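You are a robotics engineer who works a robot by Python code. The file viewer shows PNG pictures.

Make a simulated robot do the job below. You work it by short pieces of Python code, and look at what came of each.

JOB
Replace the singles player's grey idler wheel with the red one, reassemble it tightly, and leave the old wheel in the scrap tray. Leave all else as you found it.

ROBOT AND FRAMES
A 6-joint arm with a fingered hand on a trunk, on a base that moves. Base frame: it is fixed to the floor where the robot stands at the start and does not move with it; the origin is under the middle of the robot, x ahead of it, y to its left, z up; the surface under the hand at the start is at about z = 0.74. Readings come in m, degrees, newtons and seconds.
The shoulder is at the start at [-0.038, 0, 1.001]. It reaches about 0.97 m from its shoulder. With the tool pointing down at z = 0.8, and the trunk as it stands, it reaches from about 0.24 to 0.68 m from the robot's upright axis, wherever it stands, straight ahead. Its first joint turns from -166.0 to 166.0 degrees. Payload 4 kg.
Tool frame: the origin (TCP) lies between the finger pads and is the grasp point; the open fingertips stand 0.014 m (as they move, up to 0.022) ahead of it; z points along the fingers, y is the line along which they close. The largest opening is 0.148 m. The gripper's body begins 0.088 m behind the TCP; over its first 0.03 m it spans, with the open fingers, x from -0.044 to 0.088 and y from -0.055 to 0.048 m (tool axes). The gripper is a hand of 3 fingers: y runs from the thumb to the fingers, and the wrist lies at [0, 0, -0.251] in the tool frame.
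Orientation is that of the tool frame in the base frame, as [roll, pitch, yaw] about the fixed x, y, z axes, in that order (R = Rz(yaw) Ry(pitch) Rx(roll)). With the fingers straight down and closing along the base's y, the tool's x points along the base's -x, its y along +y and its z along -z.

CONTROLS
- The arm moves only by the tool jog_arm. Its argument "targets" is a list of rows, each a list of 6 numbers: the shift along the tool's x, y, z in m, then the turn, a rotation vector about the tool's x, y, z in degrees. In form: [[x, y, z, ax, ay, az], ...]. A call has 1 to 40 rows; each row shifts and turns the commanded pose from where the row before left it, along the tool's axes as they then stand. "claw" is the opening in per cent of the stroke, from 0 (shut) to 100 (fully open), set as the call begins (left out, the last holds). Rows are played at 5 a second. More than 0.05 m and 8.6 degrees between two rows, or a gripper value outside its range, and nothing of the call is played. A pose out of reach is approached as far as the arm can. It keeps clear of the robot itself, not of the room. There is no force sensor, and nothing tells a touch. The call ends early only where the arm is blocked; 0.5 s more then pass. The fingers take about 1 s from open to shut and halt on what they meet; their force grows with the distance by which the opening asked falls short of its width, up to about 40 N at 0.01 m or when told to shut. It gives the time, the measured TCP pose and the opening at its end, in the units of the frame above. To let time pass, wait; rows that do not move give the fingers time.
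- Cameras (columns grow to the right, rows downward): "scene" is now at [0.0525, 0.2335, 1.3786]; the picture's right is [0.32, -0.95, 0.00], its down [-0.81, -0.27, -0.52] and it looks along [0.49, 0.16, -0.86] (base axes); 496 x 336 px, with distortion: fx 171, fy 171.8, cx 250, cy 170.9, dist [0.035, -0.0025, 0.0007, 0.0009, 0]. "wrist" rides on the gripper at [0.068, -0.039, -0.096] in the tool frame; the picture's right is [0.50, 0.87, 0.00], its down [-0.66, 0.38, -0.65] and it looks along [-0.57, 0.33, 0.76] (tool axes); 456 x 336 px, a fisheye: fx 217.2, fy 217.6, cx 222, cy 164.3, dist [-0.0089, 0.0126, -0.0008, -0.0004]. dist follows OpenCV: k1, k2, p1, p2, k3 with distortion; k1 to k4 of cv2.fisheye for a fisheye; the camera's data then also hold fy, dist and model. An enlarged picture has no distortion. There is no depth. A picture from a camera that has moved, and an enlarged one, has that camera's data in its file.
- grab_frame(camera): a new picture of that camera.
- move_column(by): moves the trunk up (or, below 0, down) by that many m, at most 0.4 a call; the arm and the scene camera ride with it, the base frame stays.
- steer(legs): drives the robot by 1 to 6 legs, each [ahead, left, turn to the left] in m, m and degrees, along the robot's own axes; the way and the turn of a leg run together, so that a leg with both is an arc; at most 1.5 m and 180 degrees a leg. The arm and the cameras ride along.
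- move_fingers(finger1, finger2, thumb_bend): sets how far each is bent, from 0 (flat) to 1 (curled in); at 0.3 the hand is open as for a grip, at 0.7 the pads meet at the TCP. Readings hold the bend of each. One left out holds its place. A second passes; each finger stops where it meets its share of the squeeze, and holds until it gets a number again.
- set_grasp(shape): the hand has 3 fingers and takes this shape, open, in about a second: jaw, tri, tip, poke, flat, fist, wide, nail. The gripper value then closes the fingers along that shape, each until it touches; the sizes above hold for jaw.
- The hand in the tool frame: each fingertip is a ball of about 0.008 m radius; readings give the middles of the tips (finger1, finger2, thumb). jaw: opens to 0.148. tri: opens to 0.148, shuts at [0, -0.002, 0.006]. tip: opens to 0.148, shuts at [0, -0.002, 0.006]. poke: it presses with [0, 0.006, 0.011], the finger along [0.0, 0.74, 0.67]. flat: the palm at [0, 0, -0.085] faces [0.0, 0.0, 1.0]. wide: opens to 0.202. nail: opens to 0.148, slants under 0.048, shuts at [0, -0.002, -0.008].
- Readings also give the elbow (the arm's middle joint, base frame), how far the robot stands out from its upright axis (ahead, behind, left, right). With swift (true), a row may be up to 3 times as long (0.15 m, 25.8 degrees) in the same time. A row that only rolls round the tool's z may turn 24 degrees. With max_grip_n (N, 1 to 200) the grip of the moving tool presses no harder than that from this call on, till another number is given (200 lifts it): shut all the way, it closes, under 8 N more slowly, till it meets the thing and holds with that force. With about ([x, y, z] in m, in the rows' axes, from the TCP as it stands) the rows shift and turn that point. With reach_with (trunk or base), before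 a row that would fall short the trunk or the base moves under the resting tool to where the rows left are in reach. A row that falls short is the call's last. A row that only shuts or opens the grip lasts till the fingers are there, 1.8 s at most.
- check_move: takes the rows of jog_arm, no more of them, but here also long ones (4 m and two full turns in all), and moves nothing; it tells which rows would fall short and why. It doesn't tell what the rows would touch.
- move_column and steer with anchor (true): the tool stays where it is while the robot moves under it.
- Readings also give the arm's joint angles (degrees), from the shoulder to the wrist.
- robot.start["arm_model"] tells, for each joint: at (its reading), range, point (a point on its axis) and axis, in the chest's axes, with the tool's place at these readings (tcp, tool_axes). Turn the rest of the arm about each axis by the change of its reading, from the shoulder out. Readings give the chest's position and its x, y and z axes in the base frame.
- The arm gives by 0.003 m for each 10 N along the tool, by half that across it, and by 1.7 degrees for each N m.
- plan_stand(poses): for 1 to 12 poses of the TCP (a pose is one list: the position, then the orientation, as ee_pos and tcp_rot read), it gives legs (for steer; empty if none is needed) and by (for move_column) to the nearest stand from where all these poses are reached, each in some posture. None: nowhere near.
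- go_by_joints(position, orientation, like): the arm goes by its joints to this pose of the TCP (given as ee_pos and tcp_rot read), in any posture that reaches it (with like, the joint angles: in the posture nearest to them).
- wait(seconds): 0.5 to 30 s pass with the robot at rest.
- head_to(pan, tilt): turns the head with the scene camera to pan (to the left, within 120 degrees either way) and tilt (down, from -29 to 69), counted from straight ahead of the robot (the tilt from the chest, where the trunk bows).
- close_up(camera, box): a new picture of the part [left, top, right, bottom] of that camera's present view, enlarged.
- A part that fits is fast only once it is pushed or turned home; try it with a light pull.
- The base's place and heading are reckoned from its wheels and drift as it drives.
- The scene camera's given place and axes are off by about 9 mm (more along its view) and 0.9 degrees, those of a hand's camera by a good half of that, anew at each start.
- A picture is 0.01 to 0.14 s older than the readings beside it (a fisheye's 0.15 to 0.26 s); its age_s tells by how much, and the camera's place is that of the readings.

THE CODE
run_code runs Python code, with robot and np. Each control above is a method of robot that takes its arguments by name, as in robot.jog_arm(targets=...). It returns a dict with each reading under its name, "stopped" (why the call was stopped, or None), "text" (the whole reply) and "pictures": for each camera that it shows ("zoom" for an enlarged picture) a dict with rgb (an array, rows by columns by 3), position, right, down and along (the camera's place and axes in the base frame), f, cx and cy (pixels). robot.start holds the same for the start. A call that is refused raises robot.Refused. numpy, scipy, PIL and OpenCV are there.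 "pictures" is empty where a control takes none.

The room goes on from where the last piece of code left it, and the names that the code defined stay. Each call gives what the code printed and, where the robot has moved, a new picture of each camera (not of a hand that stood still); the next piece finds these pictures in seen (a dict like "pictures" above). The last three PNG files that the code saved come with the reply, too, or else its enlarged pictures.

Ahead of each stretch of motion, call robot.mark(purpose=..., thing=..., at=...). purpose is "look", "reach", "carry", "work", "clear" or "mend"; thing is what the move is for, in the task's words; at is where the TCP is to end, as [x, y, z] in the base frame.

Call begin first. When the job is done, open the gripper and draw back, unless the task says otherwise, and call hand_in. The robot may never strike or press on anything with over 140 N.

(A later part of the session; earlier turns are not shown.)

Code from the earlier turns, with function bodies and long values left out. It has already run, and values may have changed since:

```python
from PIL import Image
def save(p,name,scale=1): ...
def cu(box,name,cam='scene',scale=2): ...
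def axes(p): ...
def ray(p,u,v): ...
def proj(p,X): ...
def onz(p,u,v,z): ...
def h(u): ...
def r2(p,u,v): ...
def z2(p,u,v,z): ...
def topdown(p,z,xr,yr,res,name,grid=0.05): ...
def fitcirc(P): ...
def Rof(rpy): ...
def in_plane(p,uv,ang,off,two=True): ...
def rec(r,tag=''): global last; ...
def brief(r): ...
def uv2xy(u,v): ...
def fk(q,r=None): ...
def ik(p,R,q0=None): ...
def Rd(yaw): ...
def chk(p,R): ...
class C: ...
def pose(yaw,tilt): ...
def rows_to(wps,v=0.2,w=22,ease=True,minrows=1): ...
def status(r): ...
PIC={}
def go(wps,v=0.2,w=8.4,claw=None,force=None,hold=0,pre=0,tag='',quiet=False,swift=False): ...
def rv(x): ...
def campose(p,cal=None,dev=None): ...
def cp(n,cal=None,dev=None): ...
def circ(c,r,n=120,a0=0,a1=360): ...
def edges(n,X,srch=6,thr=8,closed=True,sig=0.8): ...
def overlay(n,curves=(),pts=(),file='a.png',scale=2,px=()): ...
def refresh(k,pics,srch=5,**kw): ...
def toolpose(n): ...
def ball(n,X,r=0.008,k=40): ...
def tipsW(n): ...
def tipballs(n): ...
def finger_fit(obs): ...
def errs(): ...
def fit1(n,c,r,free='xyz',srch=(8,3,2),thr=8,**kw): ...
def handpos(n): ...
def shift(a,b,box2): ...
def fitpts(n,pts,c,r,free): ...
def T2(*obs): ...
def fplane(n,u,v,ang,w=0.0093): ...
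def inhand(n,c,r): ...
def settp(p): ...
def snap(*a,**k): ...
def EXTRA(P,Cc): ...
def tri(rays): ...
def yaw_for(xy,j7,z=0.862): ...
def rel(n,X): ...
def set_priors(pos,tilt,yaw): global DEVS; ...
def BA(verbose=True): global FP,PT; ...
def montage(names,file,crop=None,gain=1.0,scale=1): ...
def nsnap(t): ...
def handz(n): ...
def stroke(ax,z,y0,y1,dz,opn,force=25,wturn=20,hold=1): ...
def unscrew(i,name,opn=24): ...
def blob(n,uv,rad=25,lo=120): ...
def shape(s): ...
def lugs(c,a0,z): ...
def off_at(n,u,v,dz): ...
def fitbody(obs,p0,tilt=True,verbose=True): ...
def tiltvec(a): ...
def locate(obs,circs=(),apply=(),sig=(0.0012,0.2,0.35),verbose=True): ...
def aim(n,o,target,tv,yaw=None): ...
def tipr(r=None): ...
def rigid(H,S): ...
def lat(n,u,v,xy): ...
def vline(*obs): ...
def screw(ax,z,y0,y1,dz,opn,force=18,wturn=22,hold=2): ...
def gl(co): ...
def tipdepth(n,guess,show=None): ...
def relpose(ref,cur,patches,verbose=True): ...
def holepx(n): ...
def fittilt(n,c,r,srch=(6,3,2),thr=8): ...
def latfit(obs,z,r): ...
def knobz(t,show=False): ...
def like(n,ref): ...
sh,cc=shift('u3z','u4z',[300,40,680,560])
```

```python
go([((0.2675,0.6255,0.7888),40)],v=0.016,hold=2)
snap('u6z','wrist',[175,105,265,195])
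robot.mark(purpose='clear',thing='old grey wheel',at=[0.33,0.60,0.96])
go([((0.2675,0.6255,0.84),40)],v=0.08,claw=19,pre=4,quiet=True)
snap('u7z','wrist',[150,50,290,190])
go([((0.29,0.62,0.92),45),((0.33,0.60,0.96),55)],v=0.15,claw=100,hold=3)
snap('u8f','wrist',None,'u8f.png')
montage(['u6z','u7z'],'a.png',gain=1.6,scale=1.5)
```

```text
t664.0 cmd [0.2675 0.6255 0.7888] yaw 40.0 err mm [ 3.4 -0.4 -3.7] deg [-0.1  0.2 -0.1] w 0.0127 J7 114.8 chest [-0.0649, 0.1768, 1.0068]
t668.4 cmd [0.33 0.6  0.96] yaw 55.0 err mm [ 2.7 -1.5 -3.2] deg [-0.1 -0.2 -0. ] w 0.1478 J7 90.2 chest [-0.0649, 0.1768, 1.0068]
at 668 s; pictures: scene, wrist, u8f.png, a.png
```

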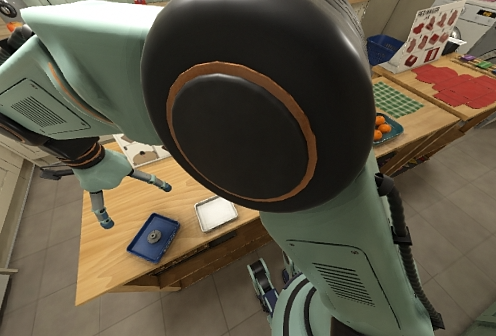

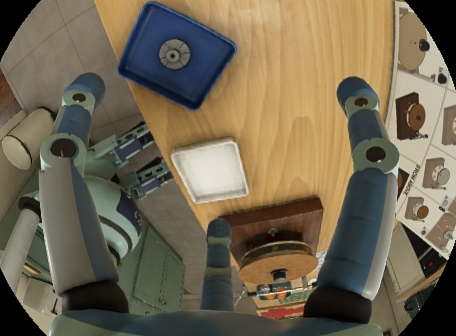

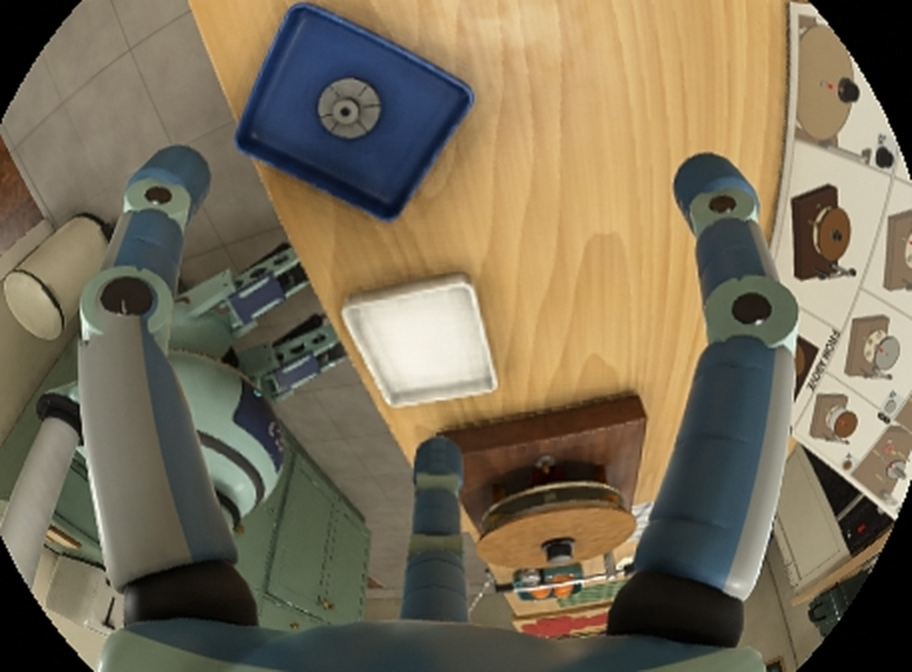

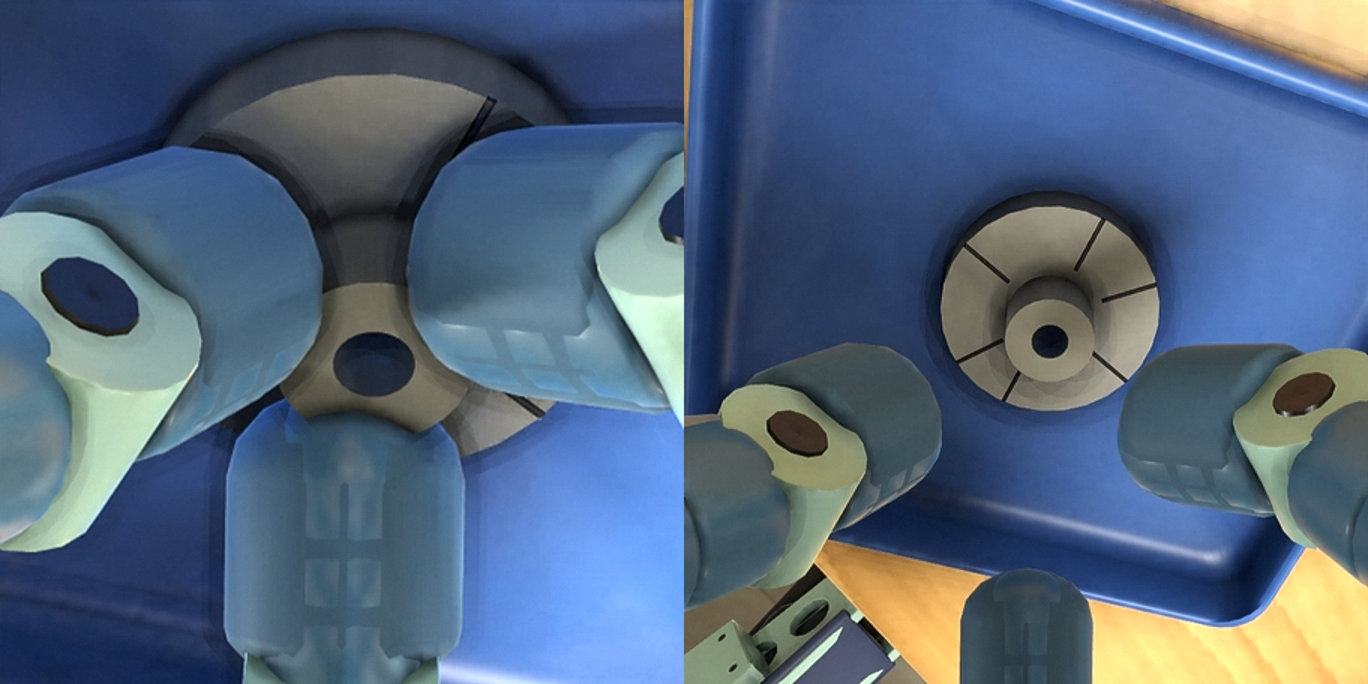

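```python
snap('u9w','wrist',[228,212,328,312],'u9w.png')
snap('u9s','scene',[110,180,250,275],'u9s.png')
ks=list(PIC); early=[k for k in ks[:ks.index('kn0')] if PIC[k]['cam']=='scene']; print([(k,round(PIC[k]['f'])) for k in early])
Image.fromarray(np.hstack([like('k7s','u9s'),PIC['u9s']['rgb']]) if False else np.hstack([PIC['k7s']['rgb'],PIC['tr']['rgb'],PIC['sc']['rgb']])).save('a.png')
q=cp('u9s')
```

```text
[('s4f', 171), ('s6k', 1137), ('s6b', 1541), ('s5a', 600), ('s7', 600), ('s7k', 1538), ('k1s', 600), ('k2s', 1424), ('k3s', 1538), ('k3a', 600), ('ks0', 1538), ('ks1', 1538), ('ks2', 1538), ('k6s', 1266), ('k7s', 409), ('sp2', 1034), ('rs1', 2583)]
at 668 s; pictures: u9w.png, u9s.png, a.png
```

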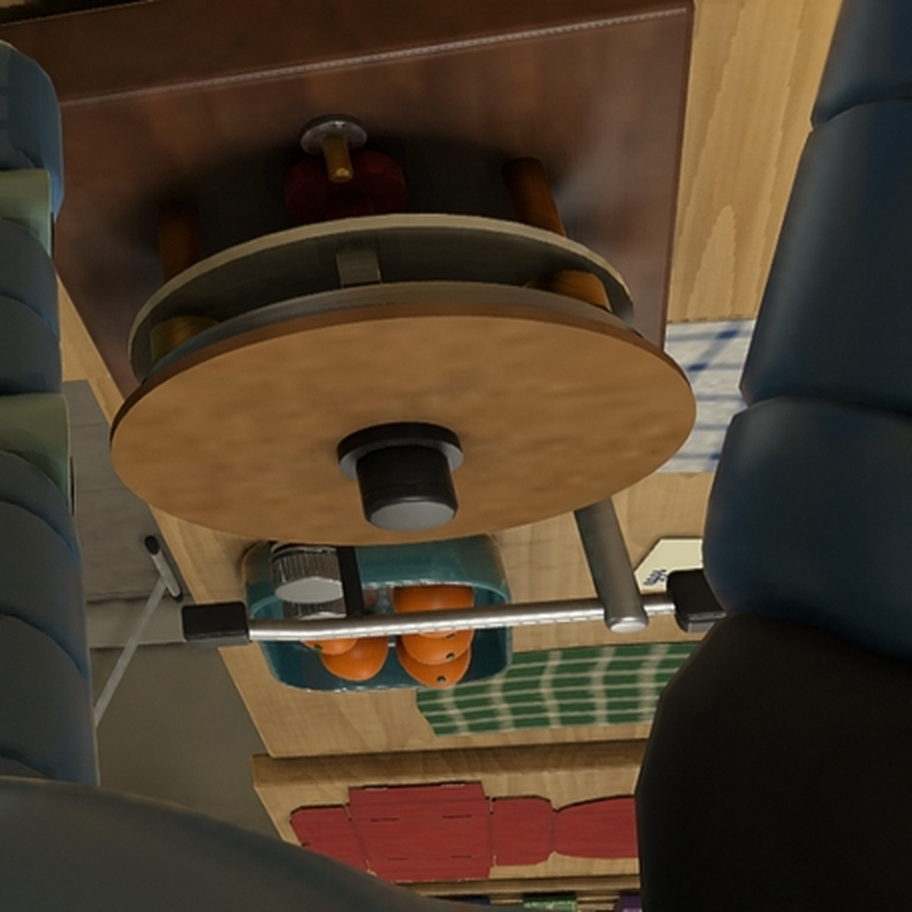

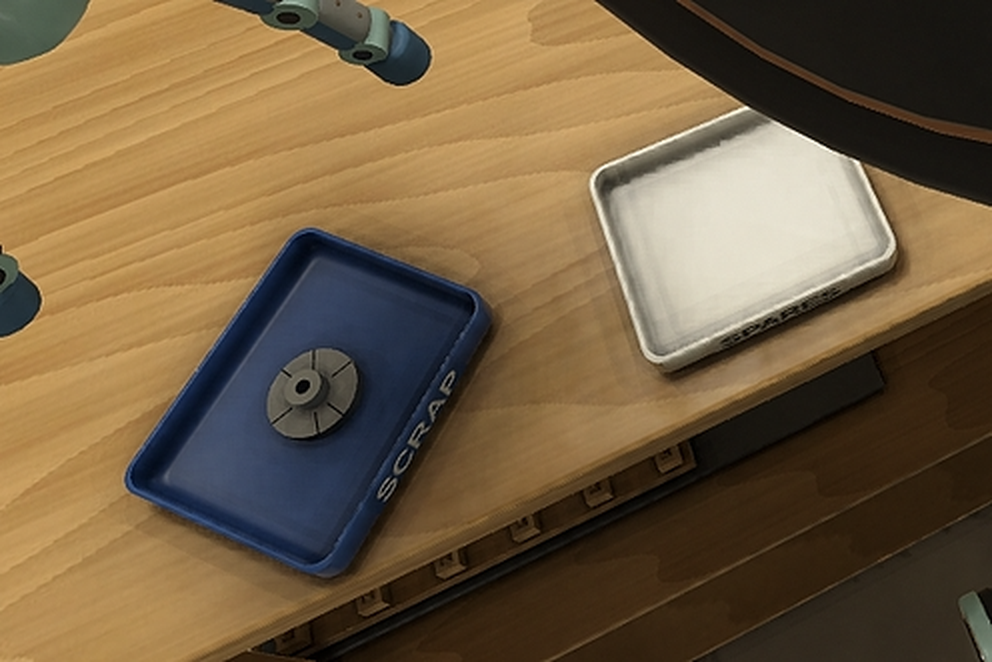

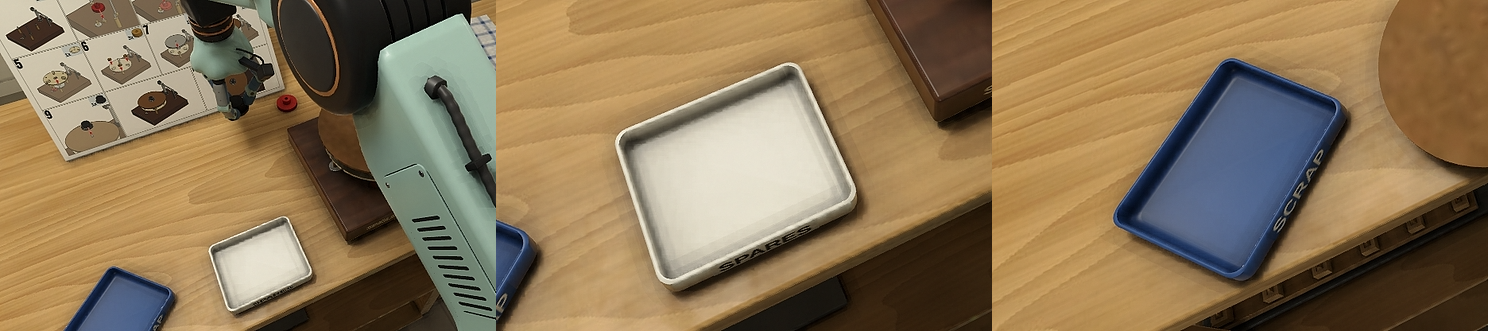

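Request:
hand_in()

```text
Handed in.
```

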